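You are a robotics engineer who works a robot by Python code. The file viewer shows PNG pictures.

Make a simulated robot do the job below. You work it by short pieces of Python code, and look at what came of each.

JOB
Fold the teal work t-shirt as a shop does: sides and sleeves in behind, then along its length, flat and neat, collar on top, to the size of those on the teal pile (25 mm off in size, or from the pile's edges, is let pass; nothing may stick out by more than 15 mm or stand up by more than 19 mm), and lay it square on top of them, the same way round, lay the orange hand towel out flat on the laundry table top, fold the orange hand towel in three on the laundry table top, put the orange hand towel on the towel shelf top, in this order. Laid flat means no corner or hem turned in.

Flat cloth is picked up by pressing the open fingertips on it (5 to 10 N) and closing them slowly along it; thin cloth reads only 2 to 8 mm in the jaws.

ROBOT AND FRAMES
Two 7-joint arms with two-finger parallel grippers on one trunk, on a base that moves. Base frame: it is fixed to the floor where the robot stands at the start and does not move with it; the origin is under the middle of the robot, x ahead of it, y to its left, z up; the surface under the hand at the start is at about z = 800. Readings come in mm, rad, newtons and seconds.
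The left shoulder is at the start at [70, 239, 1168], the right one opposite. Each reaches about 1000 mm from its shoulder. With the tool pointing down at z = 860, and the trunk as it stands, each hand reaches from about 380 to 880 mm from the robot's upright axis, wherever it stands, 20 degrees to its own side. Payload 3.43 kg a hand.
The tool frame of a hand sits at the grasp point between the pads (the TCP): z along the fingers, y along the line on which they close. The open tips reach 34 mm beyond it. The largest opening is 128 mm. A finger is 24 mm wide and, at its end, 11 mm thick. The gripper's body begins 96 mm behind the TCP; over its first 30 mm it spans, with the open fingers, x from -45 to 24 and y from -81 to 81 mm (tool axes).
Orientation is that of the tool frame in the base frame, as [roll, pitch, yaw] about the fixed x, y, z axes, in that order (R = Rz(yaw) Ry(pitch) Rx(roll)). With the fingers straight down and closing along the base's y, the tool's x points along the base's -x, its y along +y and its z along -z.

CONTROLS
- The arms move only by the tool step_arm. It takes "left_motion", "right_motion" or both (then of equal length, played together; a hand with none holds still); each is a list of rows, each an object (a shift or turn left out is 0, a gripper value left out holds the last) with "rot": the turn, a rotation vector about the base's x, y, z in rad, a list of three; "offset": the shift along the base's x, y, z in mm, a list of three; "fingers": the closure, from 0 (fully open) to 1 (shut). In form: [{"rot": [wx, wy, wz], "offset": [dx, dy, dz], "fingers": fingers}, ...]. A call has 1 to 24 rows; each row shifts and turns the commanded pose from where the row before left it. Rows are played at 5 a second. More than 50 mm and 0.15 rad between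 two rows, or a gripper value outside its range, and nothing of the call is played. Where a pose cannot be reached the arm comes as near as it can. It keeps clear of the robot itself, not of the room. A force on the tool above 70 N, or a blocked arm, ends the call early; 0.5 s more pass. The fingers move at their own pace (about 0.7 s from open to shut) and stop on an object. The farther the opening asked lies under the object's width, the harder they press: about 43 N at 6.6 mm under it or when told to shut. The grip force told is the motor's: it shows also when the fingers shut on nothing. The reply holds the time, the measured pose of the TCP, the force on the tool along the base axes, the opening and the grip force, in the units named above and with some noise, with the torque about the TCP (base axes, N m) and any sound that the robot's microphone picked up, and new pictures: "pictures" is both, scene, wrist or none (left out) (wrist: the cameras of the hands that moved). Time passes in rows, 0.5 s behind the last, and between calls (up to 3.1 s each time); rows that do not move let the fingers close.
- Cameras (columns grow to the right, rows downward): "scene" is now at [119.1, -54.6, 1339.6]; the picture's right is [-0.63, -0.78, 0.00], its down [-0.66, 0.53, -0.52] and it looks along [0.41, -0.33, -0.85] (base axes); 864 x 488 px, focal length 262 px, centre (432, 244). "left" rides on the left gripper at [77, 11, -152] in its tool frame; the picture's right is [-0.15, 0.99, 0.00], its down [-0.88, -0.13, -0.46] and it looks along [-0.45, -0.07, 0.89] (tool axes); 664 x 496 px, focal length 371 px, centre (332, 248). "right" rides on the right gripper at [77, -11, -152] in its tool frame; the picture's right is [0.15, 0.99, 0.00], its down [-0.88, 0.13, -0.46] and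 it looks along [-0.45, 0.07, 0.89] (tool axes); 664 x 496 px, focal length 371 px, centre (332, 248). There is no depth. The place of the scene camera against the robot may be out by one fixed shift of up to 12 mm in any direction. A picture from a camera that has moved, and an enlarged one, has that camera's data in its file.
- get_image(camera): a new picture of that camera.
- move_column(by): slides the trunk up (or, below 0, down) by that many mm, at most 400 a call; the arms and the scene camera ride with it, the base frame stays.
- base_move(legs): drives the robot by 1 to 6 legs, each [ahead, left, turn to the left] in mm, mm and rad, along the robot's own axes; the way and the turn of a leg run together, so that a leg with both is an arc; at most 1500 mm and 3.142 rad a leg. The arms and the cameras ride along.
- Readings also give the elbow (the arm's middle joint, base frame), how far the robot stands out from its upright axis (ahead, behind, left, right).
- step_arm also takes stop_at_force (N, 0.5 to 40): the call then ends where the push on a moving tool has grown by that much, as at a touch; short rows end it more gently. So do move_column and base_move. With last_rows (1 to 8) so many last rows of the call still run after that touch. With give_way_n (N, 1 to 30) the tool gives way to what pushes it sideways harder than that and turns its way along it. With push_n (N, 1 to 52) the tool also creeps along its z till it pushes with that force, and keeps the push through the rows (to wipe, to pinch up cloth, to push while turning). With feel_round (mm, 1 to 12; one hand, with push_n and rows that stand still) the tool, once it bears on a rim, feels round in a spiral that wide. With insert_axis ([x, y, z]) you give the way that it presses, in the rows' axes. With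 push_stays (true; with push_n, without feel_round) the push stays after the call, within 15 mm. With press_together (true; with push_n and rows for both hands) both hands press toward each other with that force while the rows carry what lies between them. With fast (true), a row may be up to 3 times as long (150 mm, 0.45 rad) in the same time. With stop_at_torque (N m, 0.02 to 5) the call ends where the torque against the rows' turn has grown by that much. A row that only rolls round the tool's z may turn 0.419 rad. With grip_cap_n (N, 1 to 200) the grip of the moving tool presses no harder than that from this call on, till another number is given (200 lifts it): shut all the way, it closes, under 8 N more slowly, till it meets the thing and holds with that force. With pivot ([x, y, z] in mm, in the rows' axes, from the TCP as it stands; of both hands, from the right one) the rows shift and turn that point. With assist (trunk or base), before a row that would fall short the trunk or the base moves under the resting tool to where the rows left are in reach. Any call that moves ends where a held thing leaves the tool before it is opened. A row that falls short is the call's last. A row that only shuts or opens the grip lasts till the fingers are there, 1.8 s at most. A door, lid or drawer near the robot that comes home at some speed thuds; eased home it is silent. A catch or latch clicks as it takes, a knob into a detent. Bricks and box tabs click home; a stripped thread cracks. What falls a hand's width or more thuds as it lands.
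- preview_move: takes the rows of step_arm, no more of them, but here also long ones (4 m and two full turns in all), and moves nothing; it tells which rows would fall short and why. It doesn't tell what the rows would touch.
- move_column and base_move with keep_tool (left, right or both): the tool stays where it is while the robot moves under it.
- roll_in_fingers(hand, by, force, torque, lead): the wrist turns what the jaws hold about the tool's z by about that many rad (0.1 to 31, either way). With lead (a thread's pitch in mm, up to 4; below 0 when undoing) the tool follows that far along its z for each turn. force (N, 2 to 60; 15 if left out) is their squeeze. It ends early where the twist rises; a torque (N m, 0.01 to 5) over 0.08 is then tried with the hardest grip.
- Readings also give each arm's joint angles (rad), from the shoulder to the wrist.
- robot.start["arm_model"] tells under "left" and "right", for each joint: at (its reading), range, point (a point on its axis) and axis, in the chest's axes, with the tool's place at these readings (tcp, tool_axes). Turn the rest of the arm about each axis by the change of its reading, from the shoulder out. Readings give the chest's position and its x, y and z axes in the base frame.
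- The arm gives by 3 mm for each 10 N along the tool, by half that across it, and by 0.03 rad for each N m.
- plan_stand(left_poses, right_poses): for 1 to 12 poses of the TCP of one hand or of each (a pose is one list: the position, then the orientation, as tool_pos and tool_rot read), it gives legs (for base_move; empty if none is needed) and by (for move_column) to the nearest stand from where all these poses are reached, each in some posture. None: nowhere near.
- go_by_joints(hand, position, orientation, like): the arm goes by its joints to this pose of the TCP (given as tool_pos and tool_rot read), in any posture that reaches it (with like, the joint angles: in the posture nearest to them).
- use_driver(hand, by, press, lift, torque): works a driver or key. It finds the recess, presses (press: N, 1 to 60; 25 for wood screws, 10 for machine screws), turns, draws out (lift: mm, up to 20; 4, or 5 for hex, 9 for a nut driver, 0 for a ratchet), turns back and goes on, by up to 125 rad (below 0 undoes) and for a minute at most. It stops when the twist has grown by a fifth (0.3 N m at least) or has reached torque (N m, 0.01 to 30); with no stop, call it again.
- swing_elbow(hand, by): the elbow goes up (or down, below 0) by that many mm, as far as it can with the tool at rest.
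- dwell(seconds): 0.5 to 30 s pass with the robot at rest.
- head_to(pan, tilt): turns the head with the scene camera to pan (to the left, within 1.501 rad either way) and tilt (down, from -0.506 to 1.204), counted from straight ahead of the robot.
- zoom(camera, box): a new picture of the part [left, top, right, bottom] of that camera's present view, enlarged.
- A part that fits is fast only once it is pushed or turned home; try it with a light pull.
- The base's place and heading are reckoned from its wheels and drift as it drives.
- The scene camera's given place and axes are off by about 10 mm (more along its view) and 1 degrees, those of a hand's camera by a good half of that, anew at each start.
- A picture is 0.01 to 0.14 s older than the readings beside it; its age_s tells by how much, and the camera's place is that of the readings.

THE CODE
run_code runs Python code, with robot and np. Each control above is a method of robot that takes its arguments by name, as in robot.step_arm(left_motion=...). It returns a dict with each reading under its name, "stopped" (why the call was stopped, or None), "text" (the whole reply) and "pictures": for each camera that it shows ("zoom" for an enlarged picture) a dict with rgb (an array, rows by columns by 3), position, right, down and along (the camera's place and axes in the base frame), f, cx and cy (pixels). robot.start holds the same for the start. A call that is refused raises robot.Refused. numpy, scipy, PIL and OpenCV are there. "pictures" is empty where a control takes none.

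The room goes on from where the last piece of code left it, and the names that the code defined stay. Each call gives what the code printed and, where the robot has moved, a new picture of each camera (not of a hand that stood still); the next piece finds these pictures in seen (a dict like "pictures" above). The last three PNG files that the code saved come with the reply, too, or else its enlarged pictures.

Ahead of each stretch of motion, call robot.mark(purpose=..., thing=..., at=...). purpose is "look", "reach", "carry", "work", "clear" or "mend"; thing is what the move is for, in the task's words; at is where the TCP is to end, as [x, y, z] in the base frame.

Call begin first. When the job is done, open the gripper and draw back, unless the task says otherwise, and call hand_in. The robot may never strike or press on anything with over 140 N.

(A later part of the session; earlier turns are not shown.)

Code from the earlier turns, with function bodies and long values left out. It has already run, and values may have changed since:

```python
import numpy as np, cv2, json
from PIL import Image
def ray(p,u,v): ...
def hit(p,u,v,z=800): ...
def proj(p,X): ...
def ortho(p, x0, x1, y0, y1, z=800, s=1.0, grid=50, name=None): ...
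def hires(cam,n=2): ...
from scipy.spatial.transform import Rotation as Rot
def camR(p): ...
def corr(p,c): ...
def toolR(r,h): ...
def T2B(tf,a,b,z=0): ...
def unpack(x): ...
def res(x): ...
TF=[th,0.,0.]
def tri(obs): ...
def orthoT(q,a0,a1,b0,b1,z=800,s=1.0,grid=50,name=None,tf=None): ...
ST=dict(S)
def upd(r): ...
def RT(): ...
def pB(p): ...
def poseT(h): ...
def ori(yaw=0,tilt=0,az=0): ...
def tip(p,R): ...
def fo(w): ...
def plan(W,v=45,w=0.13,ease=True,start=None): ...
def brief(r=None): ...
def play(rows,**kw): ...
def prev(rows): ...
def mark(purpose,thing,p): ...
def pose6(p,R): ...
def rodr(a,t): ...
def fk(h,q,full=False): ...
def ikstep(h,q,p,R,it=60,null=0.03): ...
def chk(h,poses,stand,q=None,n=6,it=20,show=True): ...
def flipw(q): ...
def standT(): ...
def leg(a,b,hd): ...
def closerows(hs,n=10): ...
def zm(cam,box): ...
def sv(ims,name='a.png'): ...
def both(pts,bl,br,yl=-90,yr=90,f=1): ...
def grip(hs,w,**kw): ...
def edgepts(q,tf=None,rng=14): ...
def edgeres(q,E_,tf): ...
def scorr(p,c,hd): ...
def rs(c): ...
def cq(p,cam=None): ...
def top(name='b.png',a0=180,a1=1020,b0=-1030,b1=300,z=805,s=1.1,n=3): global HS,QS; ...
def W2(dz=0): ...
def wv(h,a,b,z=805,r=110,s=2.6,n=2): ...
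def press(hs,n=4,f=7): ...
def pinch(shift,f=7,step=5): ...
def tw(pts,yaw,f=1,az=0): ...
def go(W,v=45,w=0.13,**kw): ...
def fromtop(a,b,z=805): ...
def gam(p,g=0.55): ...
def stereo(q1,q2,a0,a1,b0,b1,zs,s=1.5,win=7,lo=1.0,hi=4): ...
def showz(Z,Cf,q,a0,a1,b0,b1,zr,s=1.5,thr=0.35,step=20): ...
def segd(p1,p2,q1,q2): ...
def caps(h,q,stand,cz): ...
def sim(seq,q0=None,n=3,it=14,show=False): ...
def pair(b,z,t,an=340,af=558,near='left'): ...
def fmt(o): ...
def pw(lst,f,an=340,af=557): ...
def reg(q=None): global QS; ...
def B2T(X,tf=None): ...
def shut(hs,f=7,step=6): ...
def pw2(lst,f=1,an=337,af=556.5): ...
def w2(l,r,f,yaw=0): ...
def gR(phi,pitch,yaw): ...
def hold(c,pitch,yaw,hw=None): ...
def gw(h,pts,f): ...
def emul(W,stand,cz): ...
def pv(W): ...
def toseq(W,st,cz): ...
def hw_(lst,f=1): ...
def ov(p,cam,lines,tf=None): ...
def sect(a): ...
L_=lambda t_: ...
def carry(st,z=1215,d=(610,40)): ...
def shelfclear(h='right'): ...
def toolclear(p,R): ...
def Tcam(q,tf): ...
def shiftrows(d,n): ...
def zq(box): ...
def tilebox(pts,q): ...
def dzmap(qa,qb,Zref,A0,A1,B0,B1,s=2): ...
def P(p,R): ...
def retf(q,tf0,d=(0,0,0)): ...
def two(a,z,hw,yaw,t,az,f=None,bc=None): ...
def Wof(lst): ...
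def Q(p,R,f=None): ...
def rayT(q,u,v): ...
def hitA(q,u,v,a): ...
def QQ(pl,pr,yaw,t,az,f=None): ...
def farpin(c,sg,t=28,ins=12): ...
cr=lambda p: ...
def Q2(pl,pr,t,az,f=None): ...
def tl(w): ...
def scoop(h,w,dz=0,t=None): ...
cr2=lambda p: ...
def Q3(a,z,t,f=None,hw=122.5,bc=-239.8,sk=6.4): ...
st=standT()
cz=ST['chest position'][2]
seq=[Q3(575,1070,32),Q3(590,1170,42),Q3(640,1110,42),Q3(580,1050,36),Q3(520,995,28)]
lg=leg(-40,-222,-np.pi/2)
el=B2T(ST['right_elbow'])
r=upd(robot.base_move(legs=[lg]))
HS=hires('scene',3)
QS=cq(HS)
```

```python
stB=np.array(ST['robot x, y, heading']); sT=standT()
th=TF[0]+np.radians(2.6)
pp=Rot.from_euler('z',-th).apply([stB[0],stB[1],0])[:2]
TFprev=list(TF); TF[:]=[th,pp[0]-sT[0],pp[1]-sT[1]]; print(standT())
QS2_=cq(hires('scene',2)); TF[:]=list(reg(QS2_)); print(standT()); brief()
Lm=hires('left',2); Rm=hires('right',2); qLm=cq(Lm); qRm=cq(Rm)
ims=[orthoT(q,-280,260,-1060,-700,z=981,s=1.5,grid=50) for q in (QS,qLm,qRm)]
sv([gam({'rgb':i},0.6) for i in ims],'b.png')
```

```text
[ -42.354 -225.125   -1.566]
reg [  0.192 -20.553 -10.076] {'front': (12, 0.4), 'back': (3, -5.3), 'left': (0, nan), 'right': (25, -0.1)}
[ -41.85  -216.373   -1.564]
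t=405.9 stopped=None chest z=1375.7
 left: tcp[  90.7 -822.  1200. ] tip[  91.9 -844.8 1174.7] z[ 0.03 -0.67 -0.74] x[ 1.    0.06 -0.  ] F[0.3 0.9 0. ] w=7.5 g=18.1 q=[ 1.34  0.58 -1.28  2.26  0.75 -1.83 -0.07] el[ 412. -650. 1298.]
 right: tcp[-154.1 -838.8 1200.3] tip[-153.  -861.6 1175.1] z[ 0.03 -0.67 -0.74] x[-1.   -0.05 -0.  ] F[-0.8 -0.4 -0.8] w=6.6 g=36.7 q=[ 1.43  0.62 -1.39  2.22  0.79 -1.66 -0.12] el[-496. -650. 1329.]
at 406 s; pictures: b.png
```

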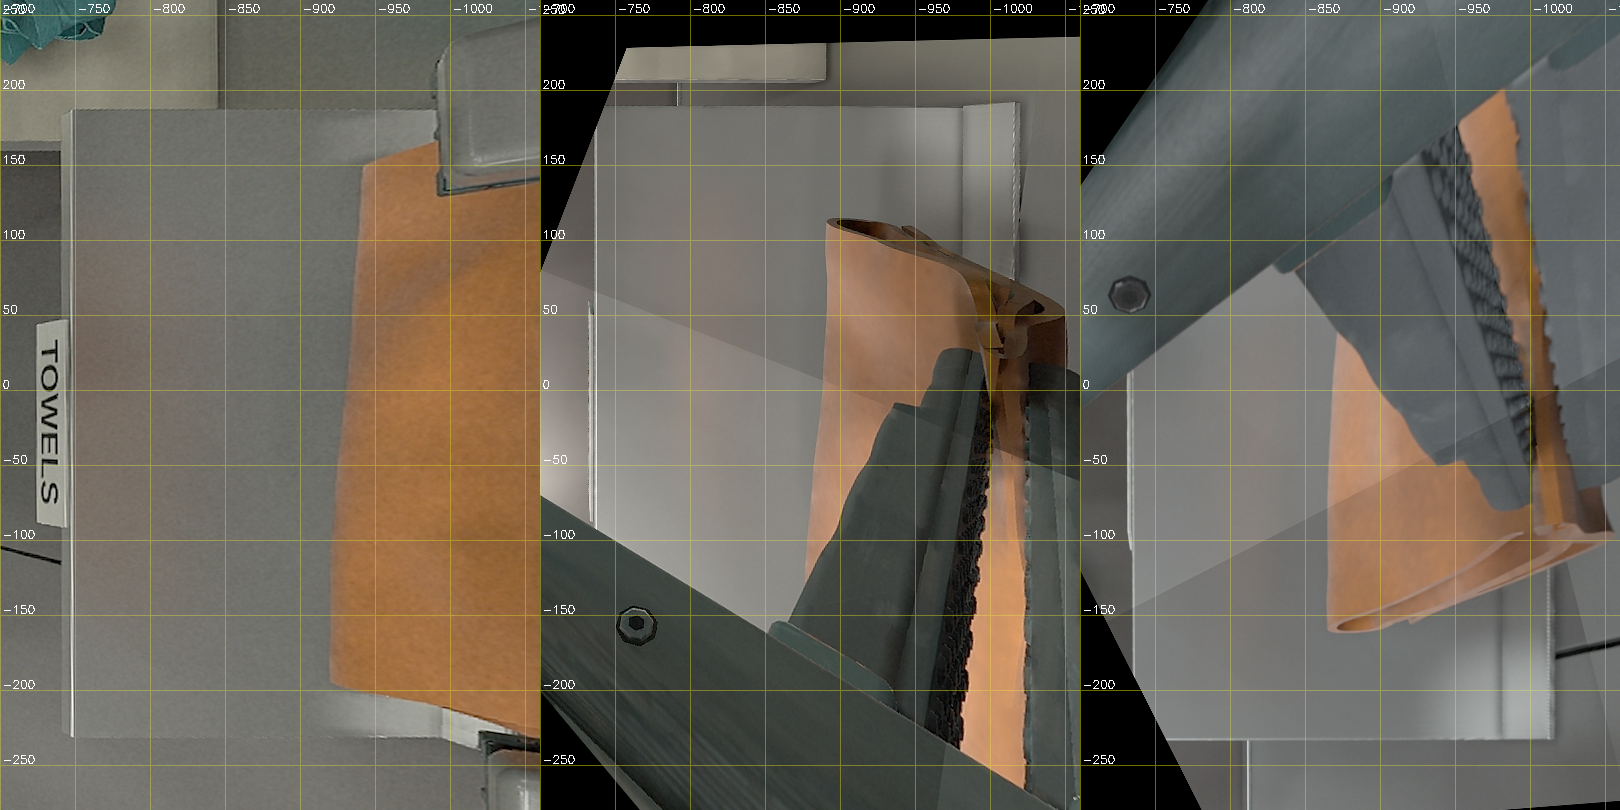

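```python
def Q4(b,z,t,f=None,ac=-23,hw=122.8):
    return {'left':Q((ac+hw,b,z),ori(-180,t,-90),f),'right':Q((ac-hw,b,z),ori(0,t,-90),f)}
lay=[Q4(-915,1135,43),Q4(-942,1092,43),Q4(-905,1062,39),Q4(-862,1030,33),Q4(-828,1001,27)]
o,q=sim(toseq(Wof(lay),standT(),ST['chest position'][2]),show=True)
mark('carry','orange hand towel',Q4(-822,988,25)['right'][0])
r=go(Wof(lay),v=17,w=0.08); brief()
HS=hires('scene',3); QS=cq(HS); Lm=hires('left',2); Rm=hires('right',2)
sv([gam(Lm,0.6)[:760,200:1100],gam(Rm,0.55)[:760,230:1130]],'a.png')
ims=[orthoT(q,-280,260,-1060,-700,z=985,s=1.5,grid=50) for q in (QS,cq(Lm),cq(Rm))]
sv([gam({'rgb':i},0.6) for i in ims],'b.png')
```

```text
[ -41.85 -216.37   -1.56] 1375.7 (0, np.float64(0.46), 'l4', 142) elbows [ 428. -648. 1342.] [-477. -668. 1353.] [ 1.5  0.6 -1.6  2.1  0.7 -1.5 -0.1] [ 1.5  0.6 -1.6  2.   0.7 -1.5 -0. ]
[ -41.85 -216.37   -1.56] 1375.7 (0, np.float64(0.57), 'l4', 142) elbows [ 419. -648. 1305.] [-471. -667. 1313.] [ 1.4  0.6 -1.6  1.9  0.6 -1.4 -0.2] [ 1.4  0.5 -1.6  1.9  0.7 -1.4 -0.1]
[ -41.85 -216.37   -1.56] 1375.7 (0, np.float64(0.51), 'l4', 142) elbows [ 424. -642. 1292.] [-475. -662. 1300.] [ 1.3  0.6 -1.6  2.   0.7 -1.4 -0.1] [ 1.4  0.6 -1.6  2.   0.7 -1.4 -0.1]
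[ -41.85 -216.37   -1.56] 1375.7 (0, np.float64(0.46), 'l4', 142) elbows [ 428. -638. 1286.] [-477. -660. 1293.] [ 1.3  0.6 -1.6  2.1  0.7 -1.4 -0.1] [ 1.4  0.6 -1.6  2.   0.7 -1.5 -0. ]
[ -41.85 -216.37   -1.56] 1375.7 (0, np.float64(0.44), 'l4', 142) elbows [ 429. -636. 1279.] [-478. -658. 1286.] [ 1.3  0.6 -1.6  2.1  0.8 -1.4 -0.1] [ 1.3  0.6 -1.7  2.1  0.8 -1.5  0. ]
t=411.4 stopped=None chest z=1374.8
 left: tcp[ 100.3 -812.3 1031.4] tip[ 100.3 -827.8 1001.1] z[-0.   -0.45 -0.89] x[ 1. -0. -0.] F[0.1 0.2 0.5] w=7.4 g=17.9 q=[ 1.12  0.62 -1.38  2.08  0.74 -1.59 -0.2 ] el[ 427. -614. 1220.]
 right: tcp[-145.5 -812.3 1031.2] tip[-145.4 -827.7 1000.9] z[ 0.   -0.45 -0.89] x[-1. -0. -0.] F[ 0.6 -1.4 -0.6] w=6.6 g=36.5 q=[ 1.2   0.57 -1.49  2.07  0.77 -1.56 -0.1 ] el[-479. -640. 1242.]
at 411 s; pictures: scene, right, left, a.png, b.png
```

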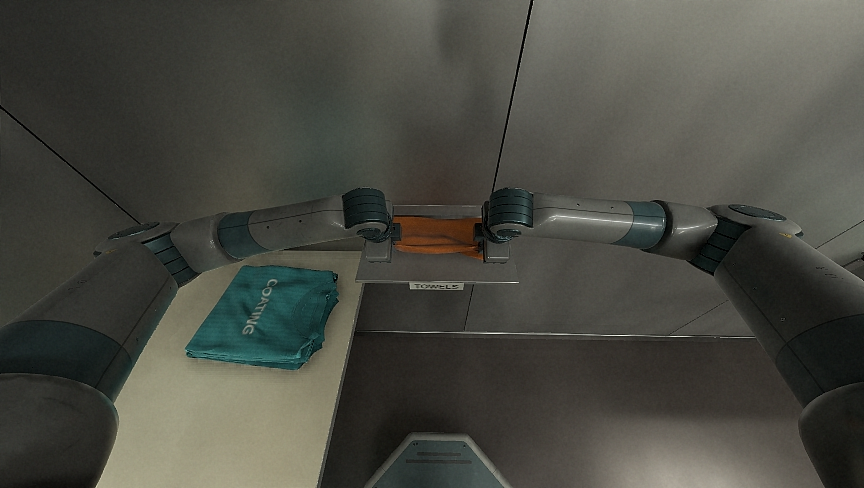

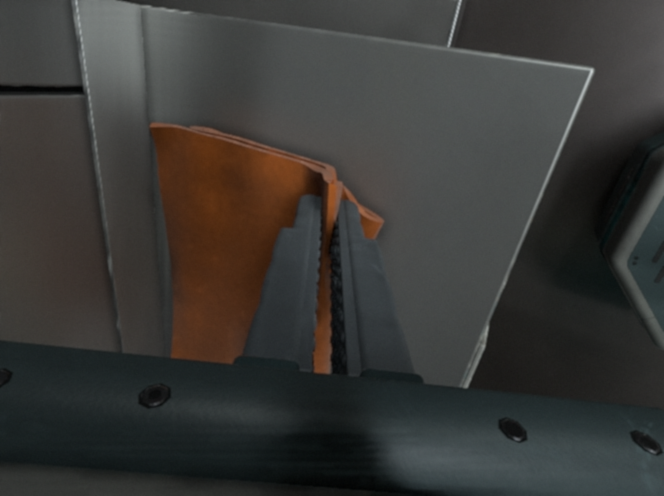

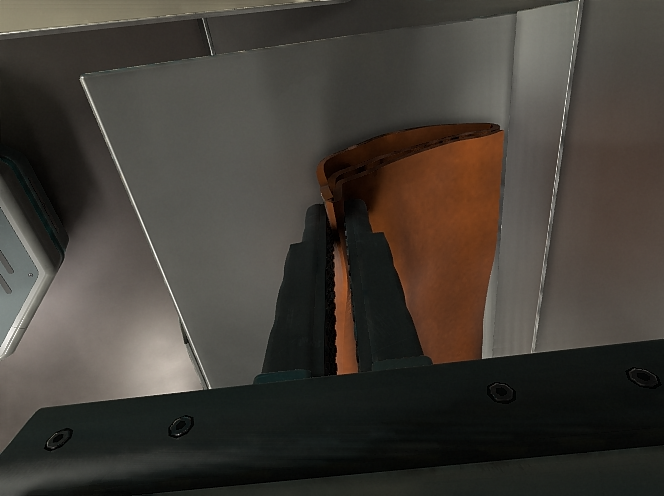

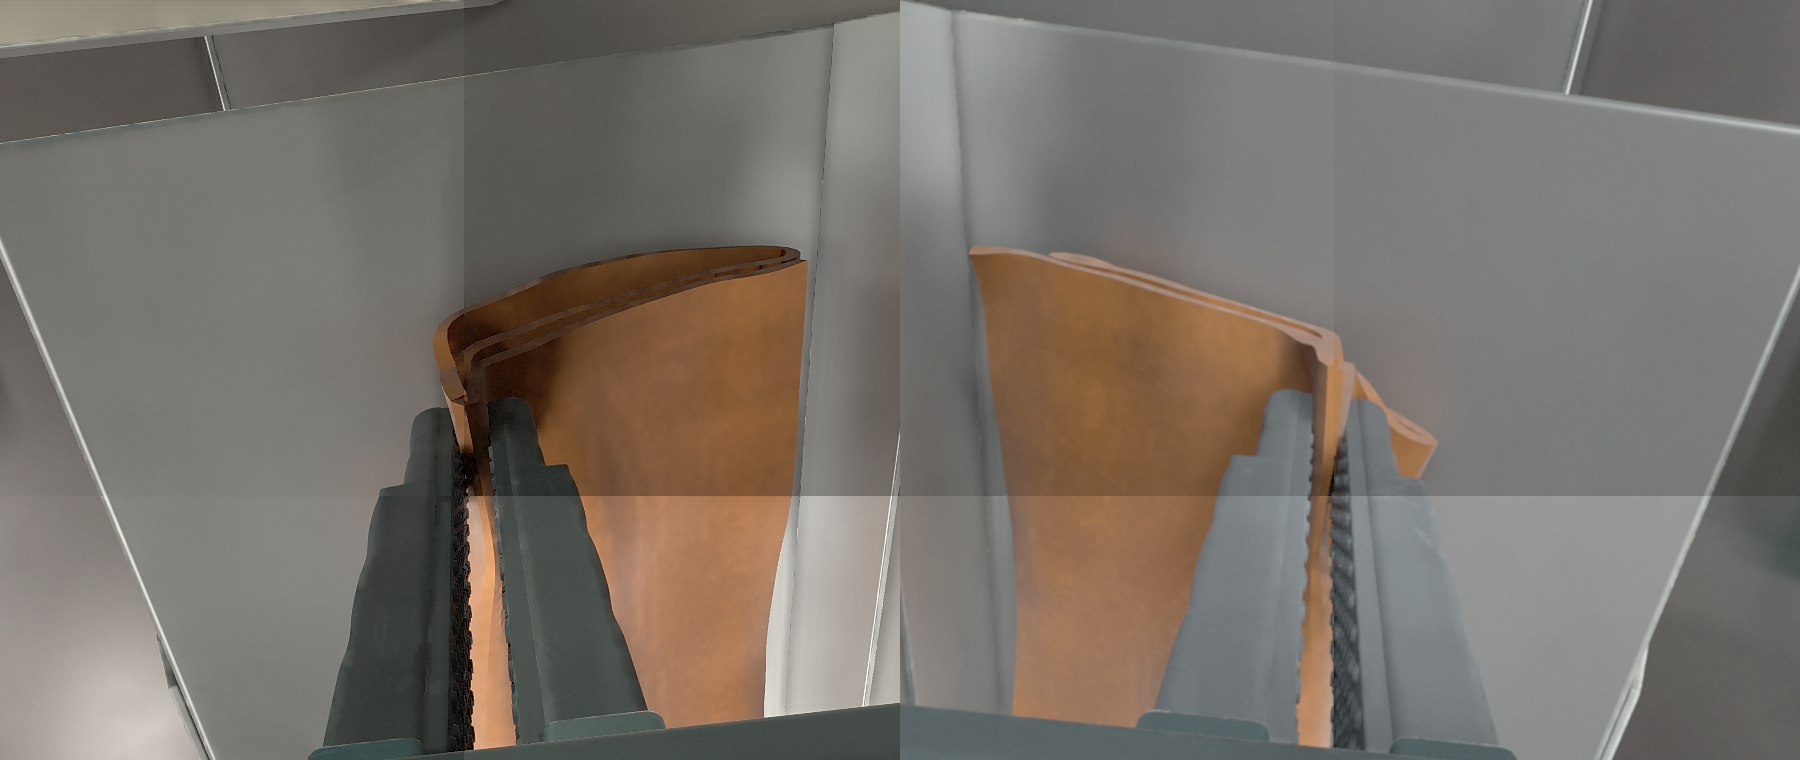

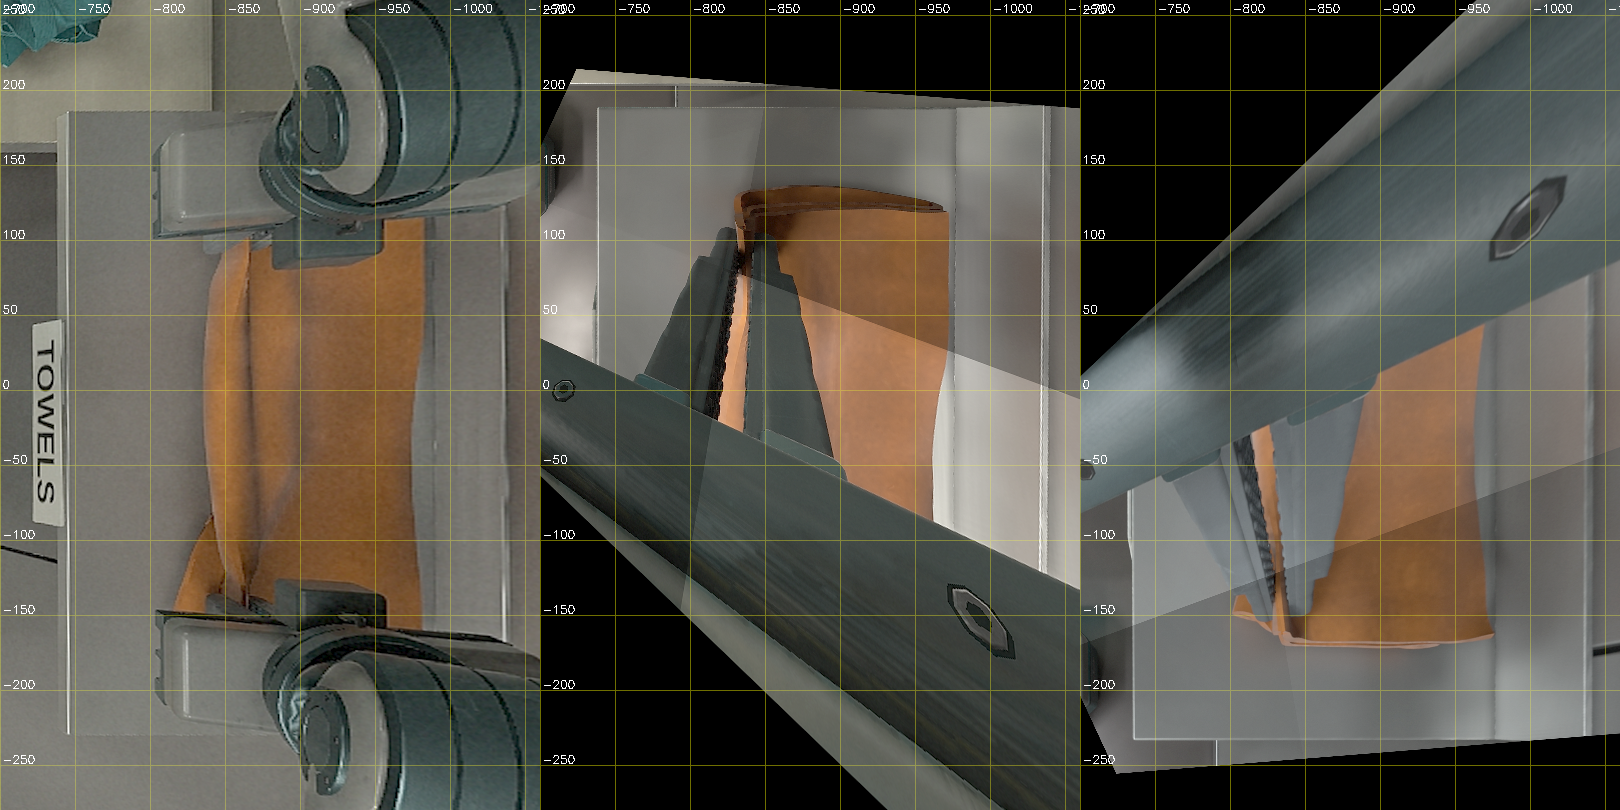

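```python
z1=zm('right',[140,100,400,280]); z2=zm('scene',[385,200,500,275])
Image.fromarray(np.vstack([np.array(Image.fromarray(gam(z1,0.6)).resize((1200,830),Image.LANCZOS)),np.array(Image.fromarray(gam(z2,0.6)).resize((1200,780),Image.LANCZOS))])).save('a.png')
# shelf height from the same wrist cameras at two places
ims=[orthoT(q,120,220,-1020,-920,z=977,s=5,grid=10) for q in (qLm,cq(Lm))]
ims2=[orthoT(q,-270,-170,-1020,-920,z=977,s=5,grid=10) for q in (qRm,cq(Rm))]
Image.fromarray(gam({'rgb':np.vstack([np.hstack(ims),np.hstack(ims2)])},0.6)).save('b.png')
for q in (qLm,cq(Lm),qRm,cq(Rm)): print(B2T(q['position']).round())
```

```text
[ 166. -724. 1318.]
[ 181. -753. 1170.]
[-234. -749. 1316.]
[-222. -753. 1167.]
at 411 s; pictures: a.png, b.png
```

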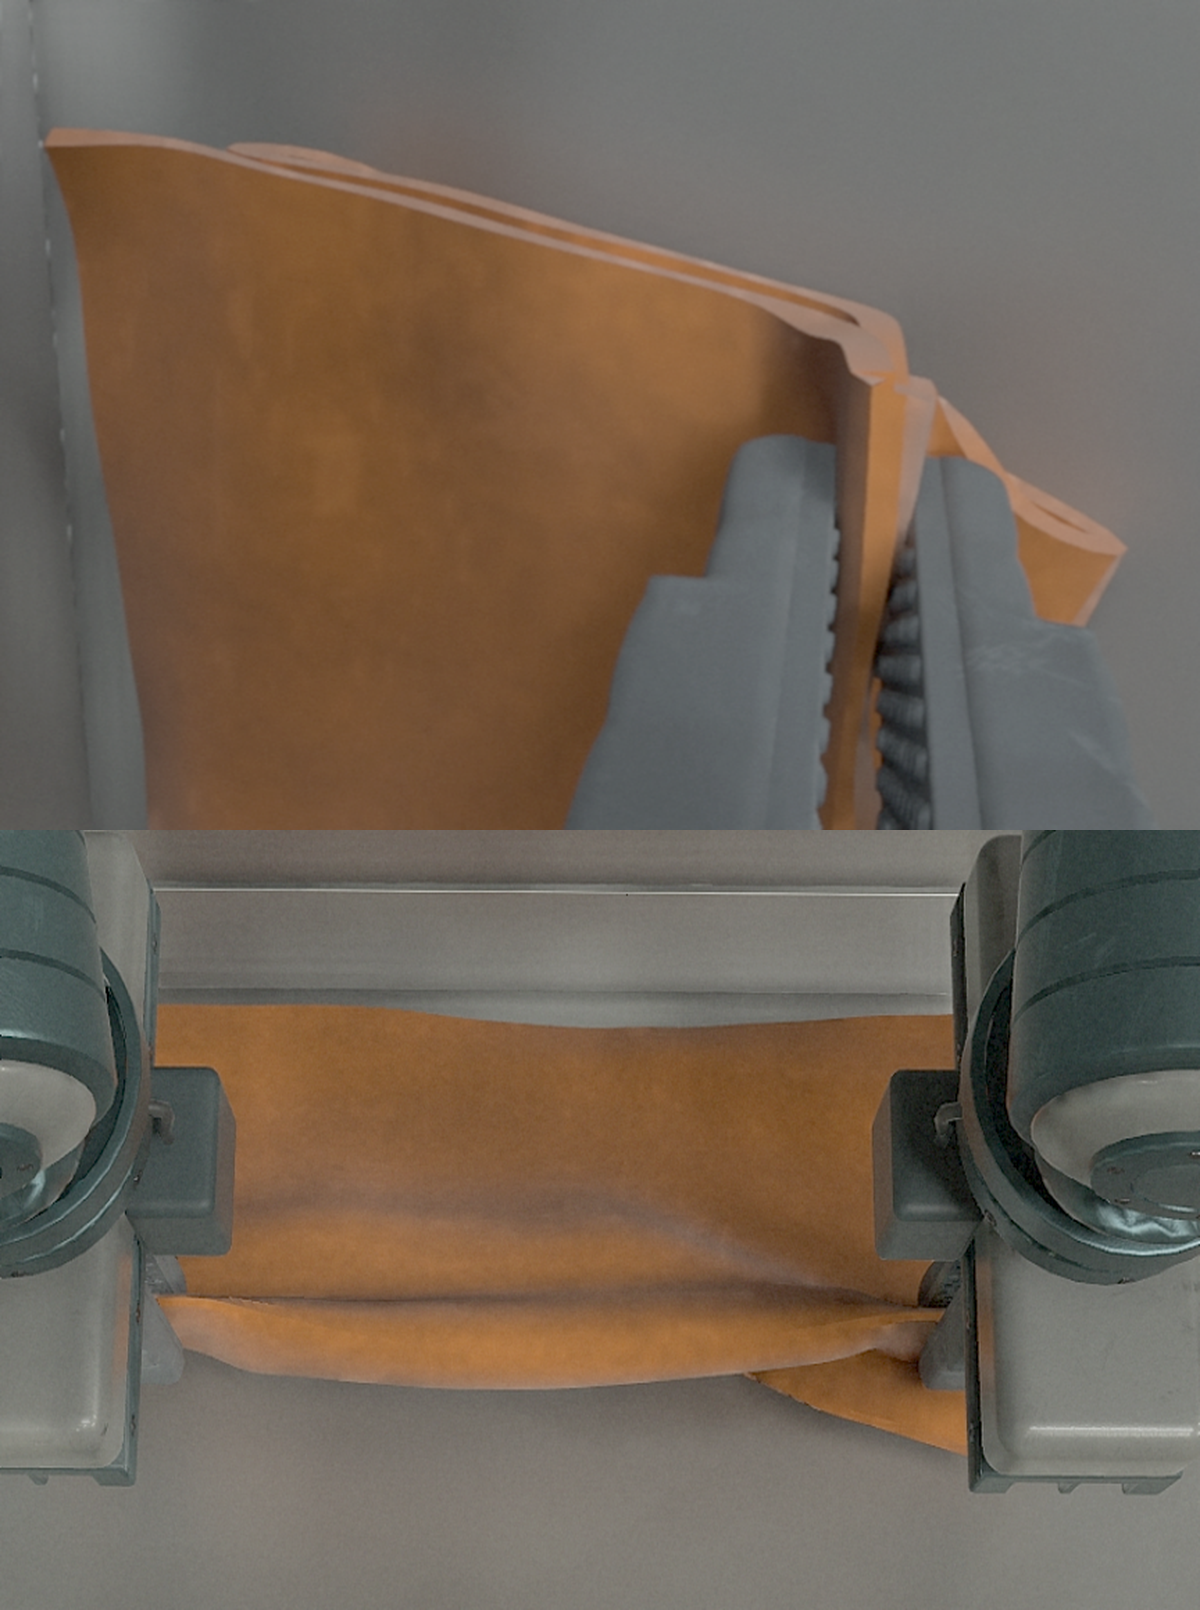

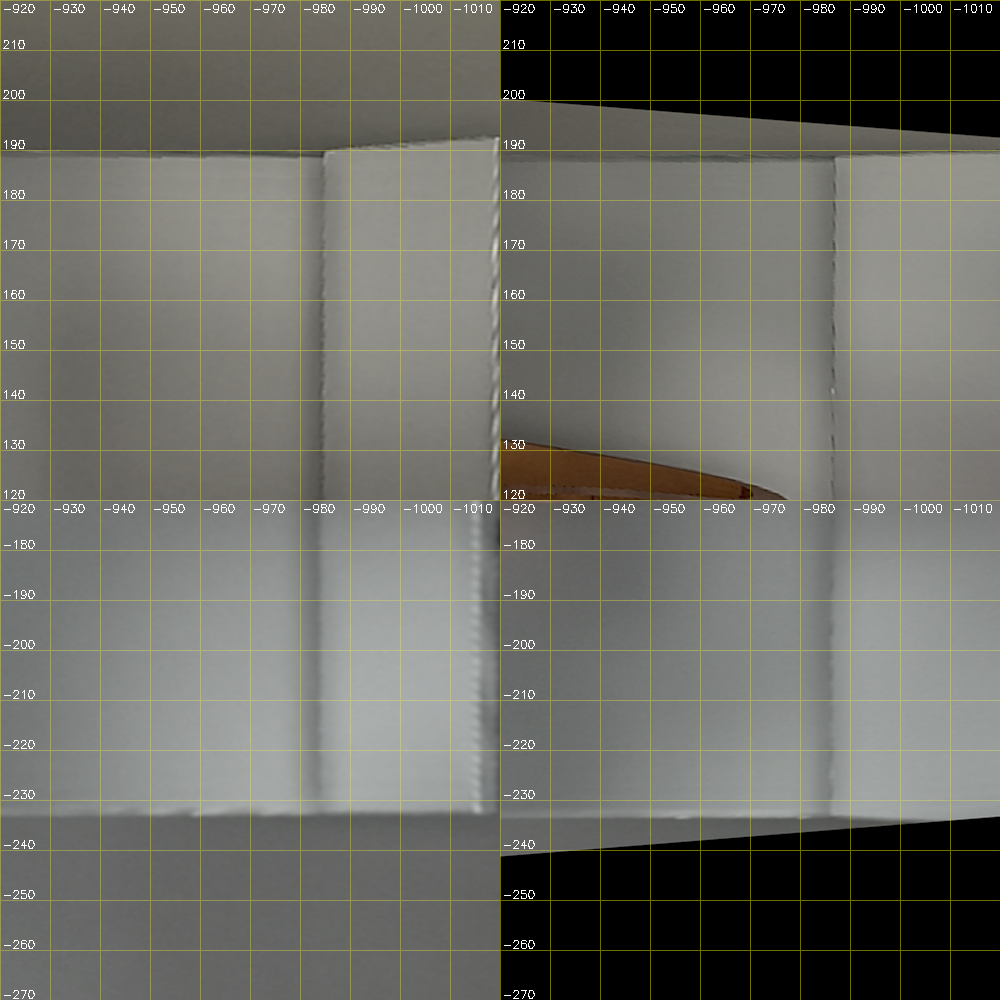

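```python
mark('mend','orange hand towel',Q4(-946,1140,43)['right'][0])
r=go(Wof([Q4(-835,1040,31),Q4(-880,1105,38),Q4(-946,1142,43)]),v=18,w=0.08); brief()
HS=hires('scene',3); QS=cq(HS); Ln=hires('left',2); Rn=hires('right',2)
sv([gam(Ln,0.6)[:760,200:1100],gam(Rn,0.55)[:760,230:1130]],'a.png')
z2=zm('scene',[370,160,515,260]); Image.fromarray(gam(z2,0.6)).resize((1200,828),Image.LANCZOS).save('b.png')
```

```text
t=414.3 stopped=None chest z=1375.8
 left: tcp[  99.7 -922.5 1167.1] tip[  99.7 -945.7 1142.2] z[ 0.   -0.68 -0.73] x[ 1. -0.  0.] F[0.1 1.1 0.3] w=7.5 g=19.0 q=[ 1.31  0.58 -1.31  1.96  0.68 -1.55 -0.3 ] el[ 414. -645. 1287.]
 right: tcp[-145.3 -922.8 1166.5] tip[-145.4 -946.  1141.6] z[-0.   -0.68 -0.73] x[-1.  0.  0.] F[-1.  -0.9 -0.6] w=6.5 g=36.3 q=[ 1.38  0.54 -1.42  1.95  0.7  -1.53 -0.21] el[-468. -663. 1309.]
at 416 s; pictures: scene, right, left, a.png, b.png
```

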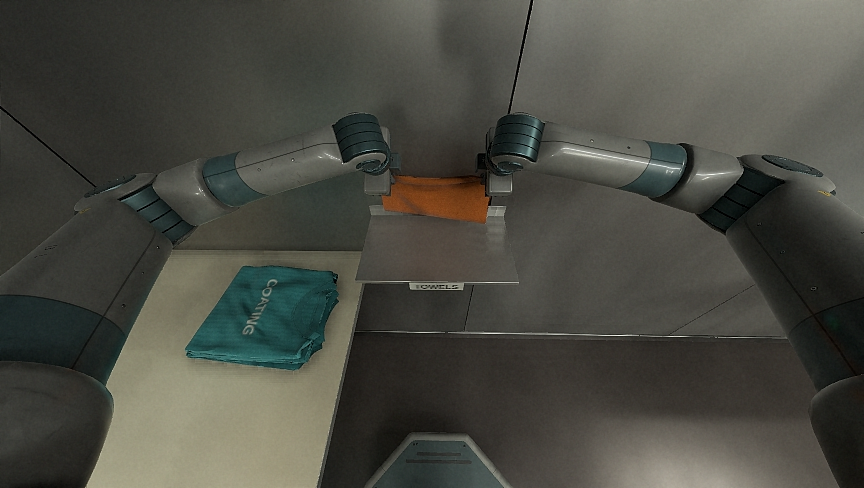

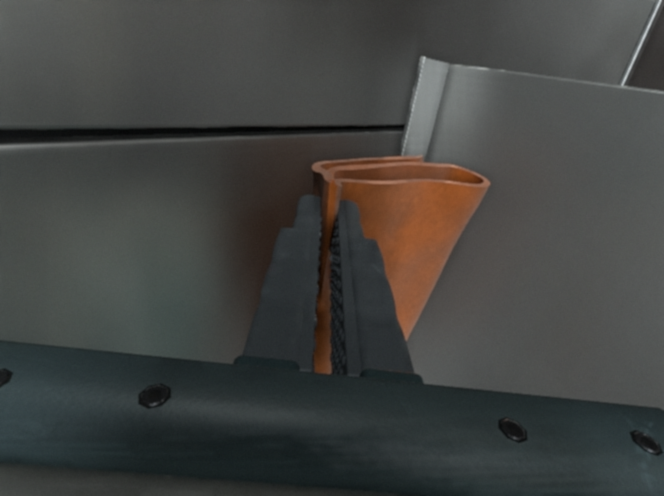

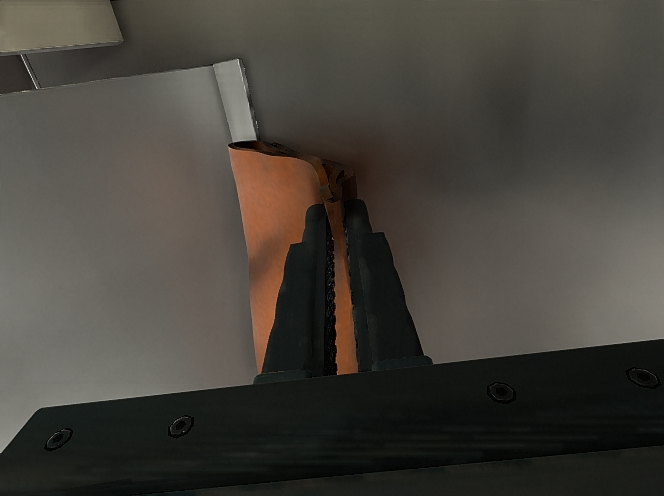

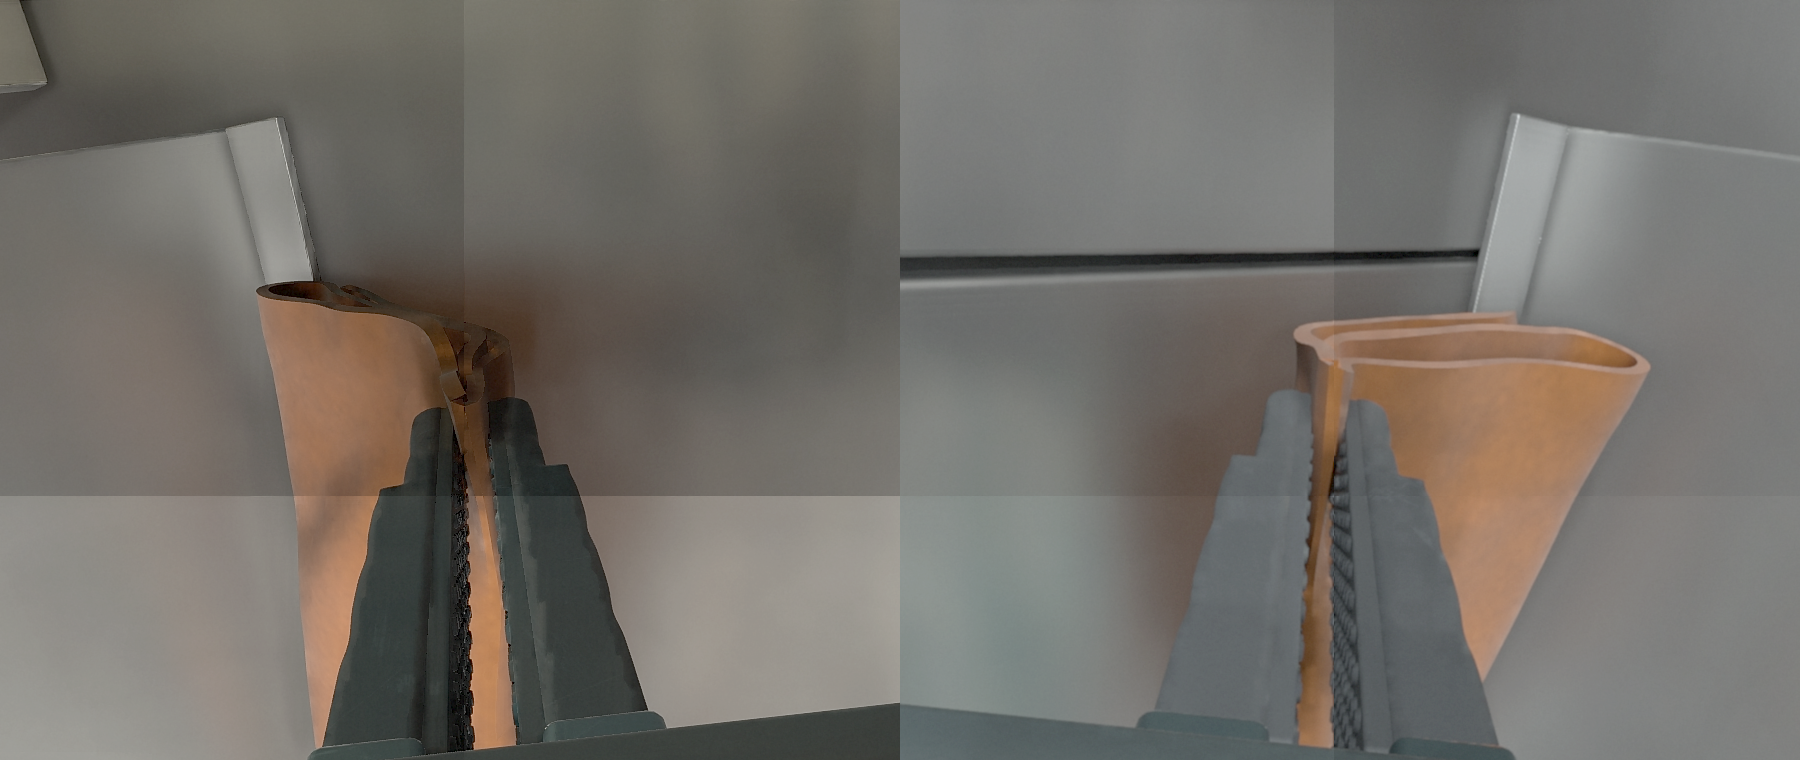

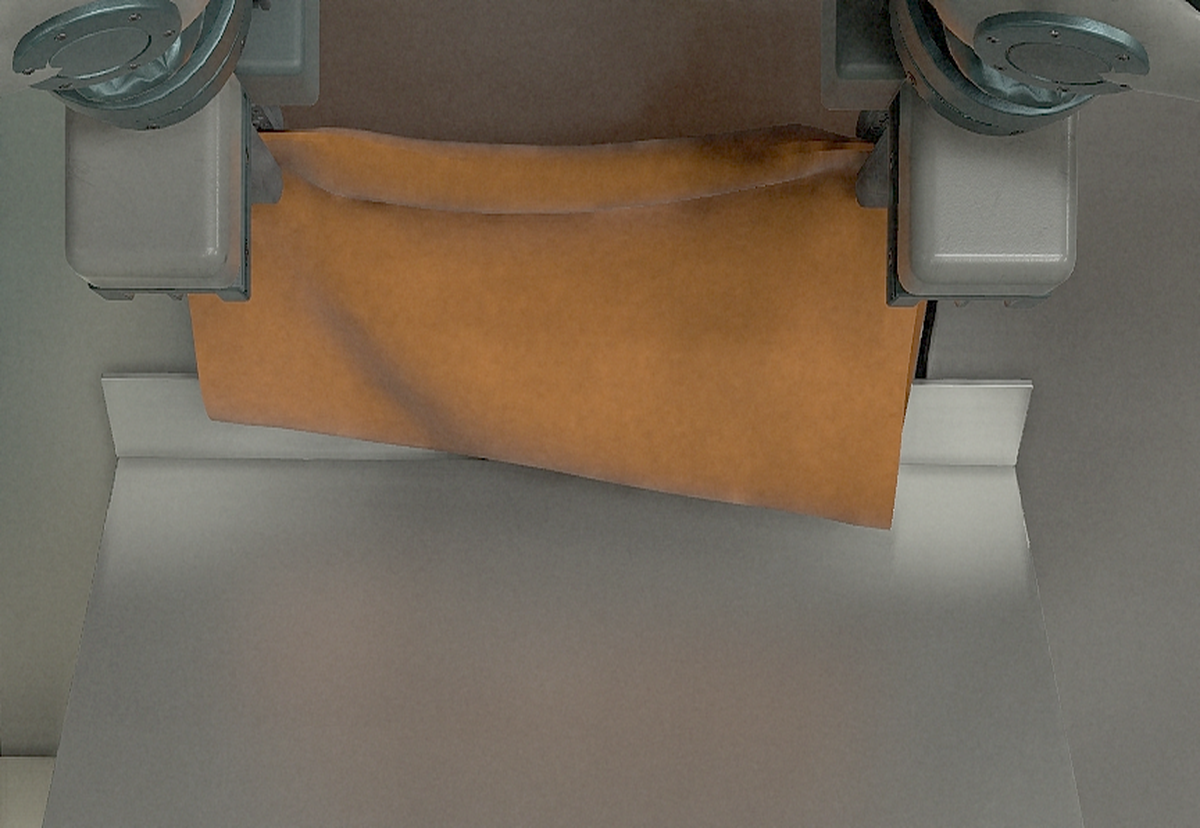

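```python
qz=cq(z2,'scene'); kx=z2['rgb'].shape[1]/1200; ky=z2['rgb'].shape[0]/828; print(z2['rgb'].shape)
qz2=dict(qz); 
# scene reads about 9 mm too far toward the wall here: shift it so that the lip's foot agrees with the hand cameras
o_,d_=rayT(qz,1016*kx,465*ky); print('lip foot by scene',(o_+d_*(981.5-o_[2])/d_[2]).round(1))
o_,d_=rayT(qz,118*kx,458*ky); print('lip foot by scene',(o_+d_*(981.5-o_[2])/d_[2]).round(1))
qz2['position']=np.array(qz['position'])+RT()@np.array([0,11.,0])
for nm,uvS,qw,uvW in (('right',(891,528),cq(Rn),(980,366)),('left',(208,418),cq(Ln),(457,292))):
    X,e=tri([(qz2,uvS[0]*kx,uvS[1]*ky),(qw,*uvW)]); print(nm,B2T(X).round(),e)
```

```text
(488, 864, 3)
lip foot by scene [-231.8 -993.3  981.5]
lip foot by scene [ 186.9 -992.   981.5]
right [-161. -910. 1017.] [2.0, 3.7]
left [ 134. -955. 1026.] [0.5, 0.8]
at 416 s; pictures: none, as the robot has not moved
```

```python
def Q5(b,z,t,dl=0,f=None,ac=-23,hw=122.8):
    return {'left':Q((ac+hw,b,z+dl),ori(-180,t,-90),f),'right':Q((ac-hw,b,z),ori(0,t,-90),f)}
mark('carry','orange hand towel',Q5(-792,990,25)['right'][0])
r=go(Wof([Q5(-954,1118,45,-4),Q5(-952,1103,45,-8),Q5(-915,1099,43,-8),Q5(-860,1090,40,-6)]),v=15,w=0.08); brief()
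Ln=hires('left',2); Rn=hires('right',2)
sv([gam(Ln,0.6)[:760,200:1100],gam(Rn,0.55)[:760,230:1130]],'a.png')
z2=zm('scene',[370,170,515,270]); Image.fromarray(gam(z2,0.6)).resize((1200,828),Image.LANCZOS).save('b.png')
```

```text
t=418.6 stopped=None chest z=1374.8
 left: tcp[  99.6 -838.5 1109.7] tip[  99.5 -860.5 1083.8] z[-0.   -0.65 -0.76] x[ 1. -0. -0.] F[-0.2  0.2  0.4] w=7.4 g=18.7 q=[ 1.2   0.63 -1.37  2.18  0.61 -1.63 -0.16] el[ 431. -624. 1250.]
 right: tcp[-146.9 -838.2 1115.7] tip[-146.8 -860.2 1089.8] z[ 0.   -0.65 -0.76] x[-1. -0.  0.] F[ 1.1 -0.7 -1. ] w=6.5 g=35.8 q=[ 1.29  0.58 -1.46  2.17  0.64 -1.64 -0.06] el[-483. -648. 1274.]
at 419 s; pictures: scene, right, left, a.png, b.png
```

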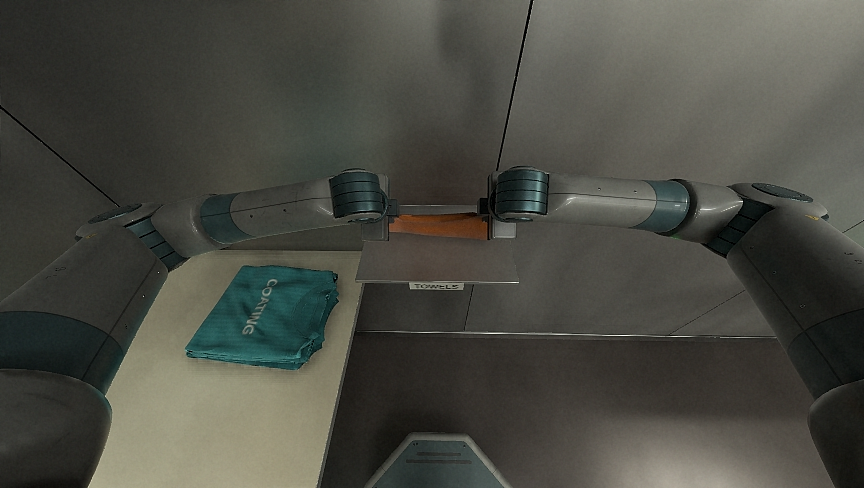

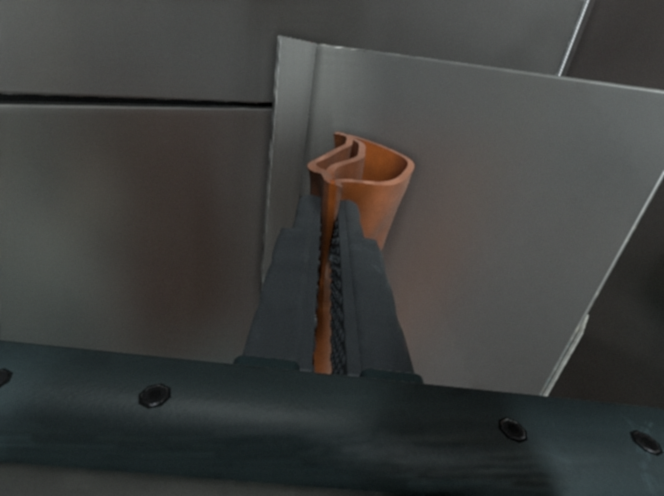

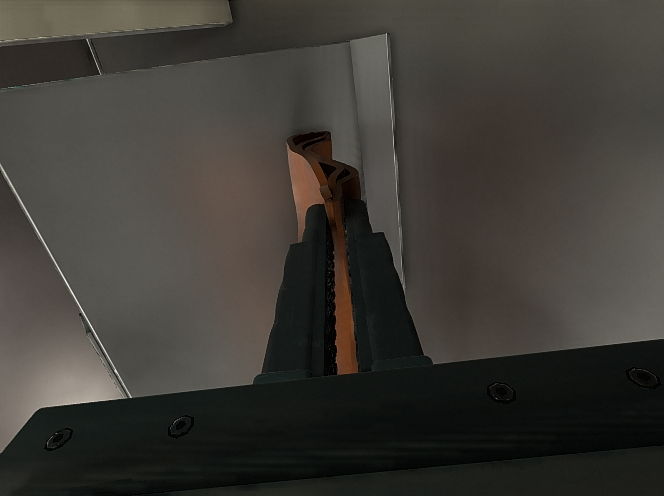

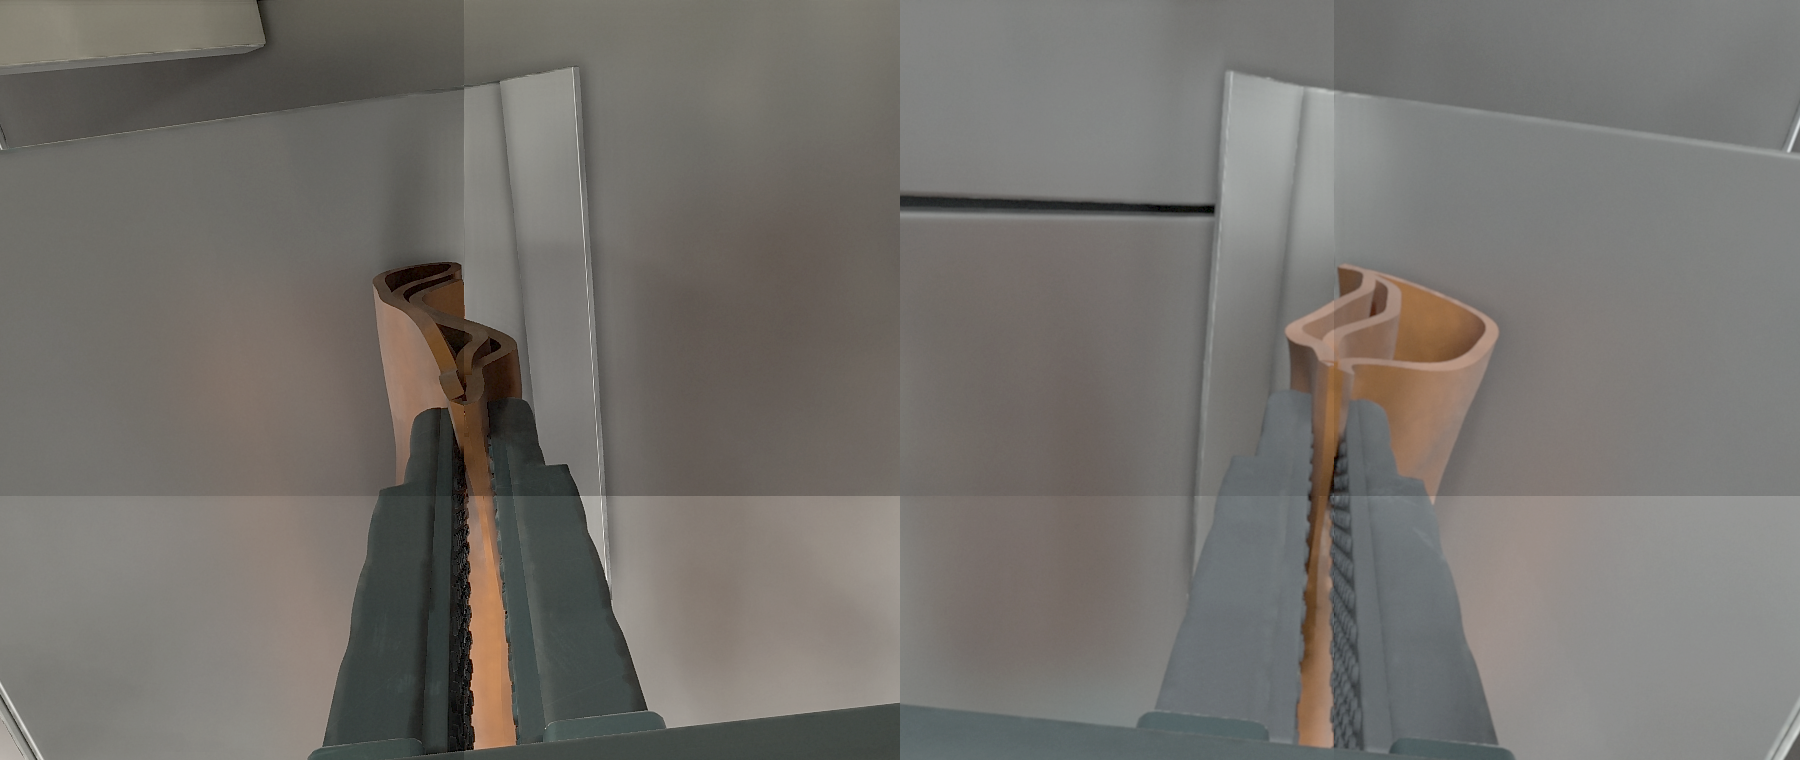

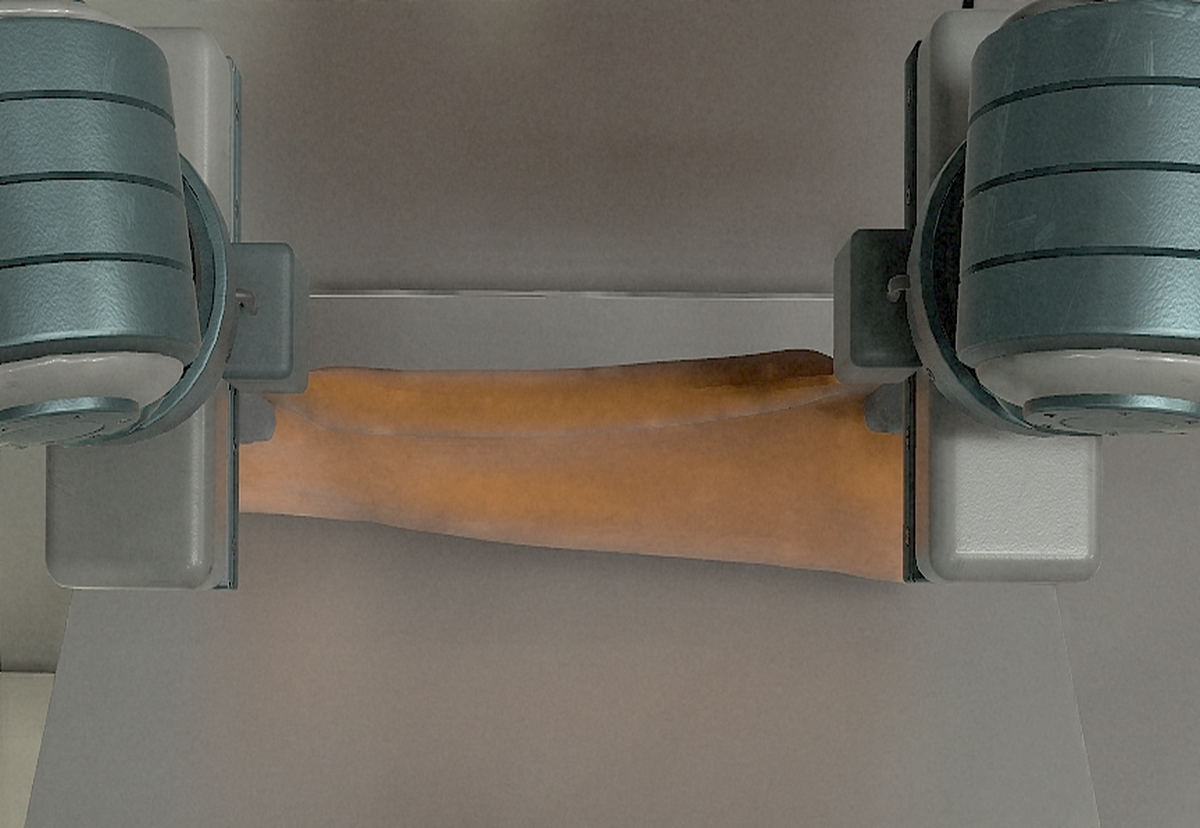

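```python
r=go(Wof([Q5(-825,1072,36,-4),Q5(-802,1043,31,-2),Q5(-795,1014,27,0)]),v=13,w=0.08); brief()
Ln=hires('left',2); Rn=hires('right',2); HS=hires('scene',3); QS=cq(HS)
sv([gam(Ln,0.6)[:760,200:1100],gam(Rn,0.55)[:760,230:1130]],'a.png')
ims=[orthoT(q,-280,260,-1060,-700,z=988,s=1.5,grid=50) for q in (QS,cq(Ln),cq(Rn))]
sv([gam({'rgb':i},0.6) for i in ims],'b.png')
```

```text
t=421.4 stopped=None chest z=1376.1
 left: tcp[  99.7 -779.6 1045.3] tip[  99.8 -794.9 1014.9] z[ 0.   -0.45 -0.89] x[1. 0. 0.] F[0.2 0.9 0.3] w=7.4 g=17.8 q=[ 1.12  0.63 -1.38  2.19  0.75 -1.67 -0.13] el[ 430. -613. 1222.]
 right: tcp[-145.7 -779.3 1044.3] tip[-145.7 -794.6 1013.9] z[-0.   -0.45 -0.89] x[-1.  0. -0.] F[ 0.1 -0.5 -1.4] w=6.5 g=35.6 q=[ 1.2   0.58 -1.48  2.17  0.77 -1.64 -0.03] el[-482. -637. 1242.]
at 421 s; pictures: scene, right, left, a.png, b.png
```

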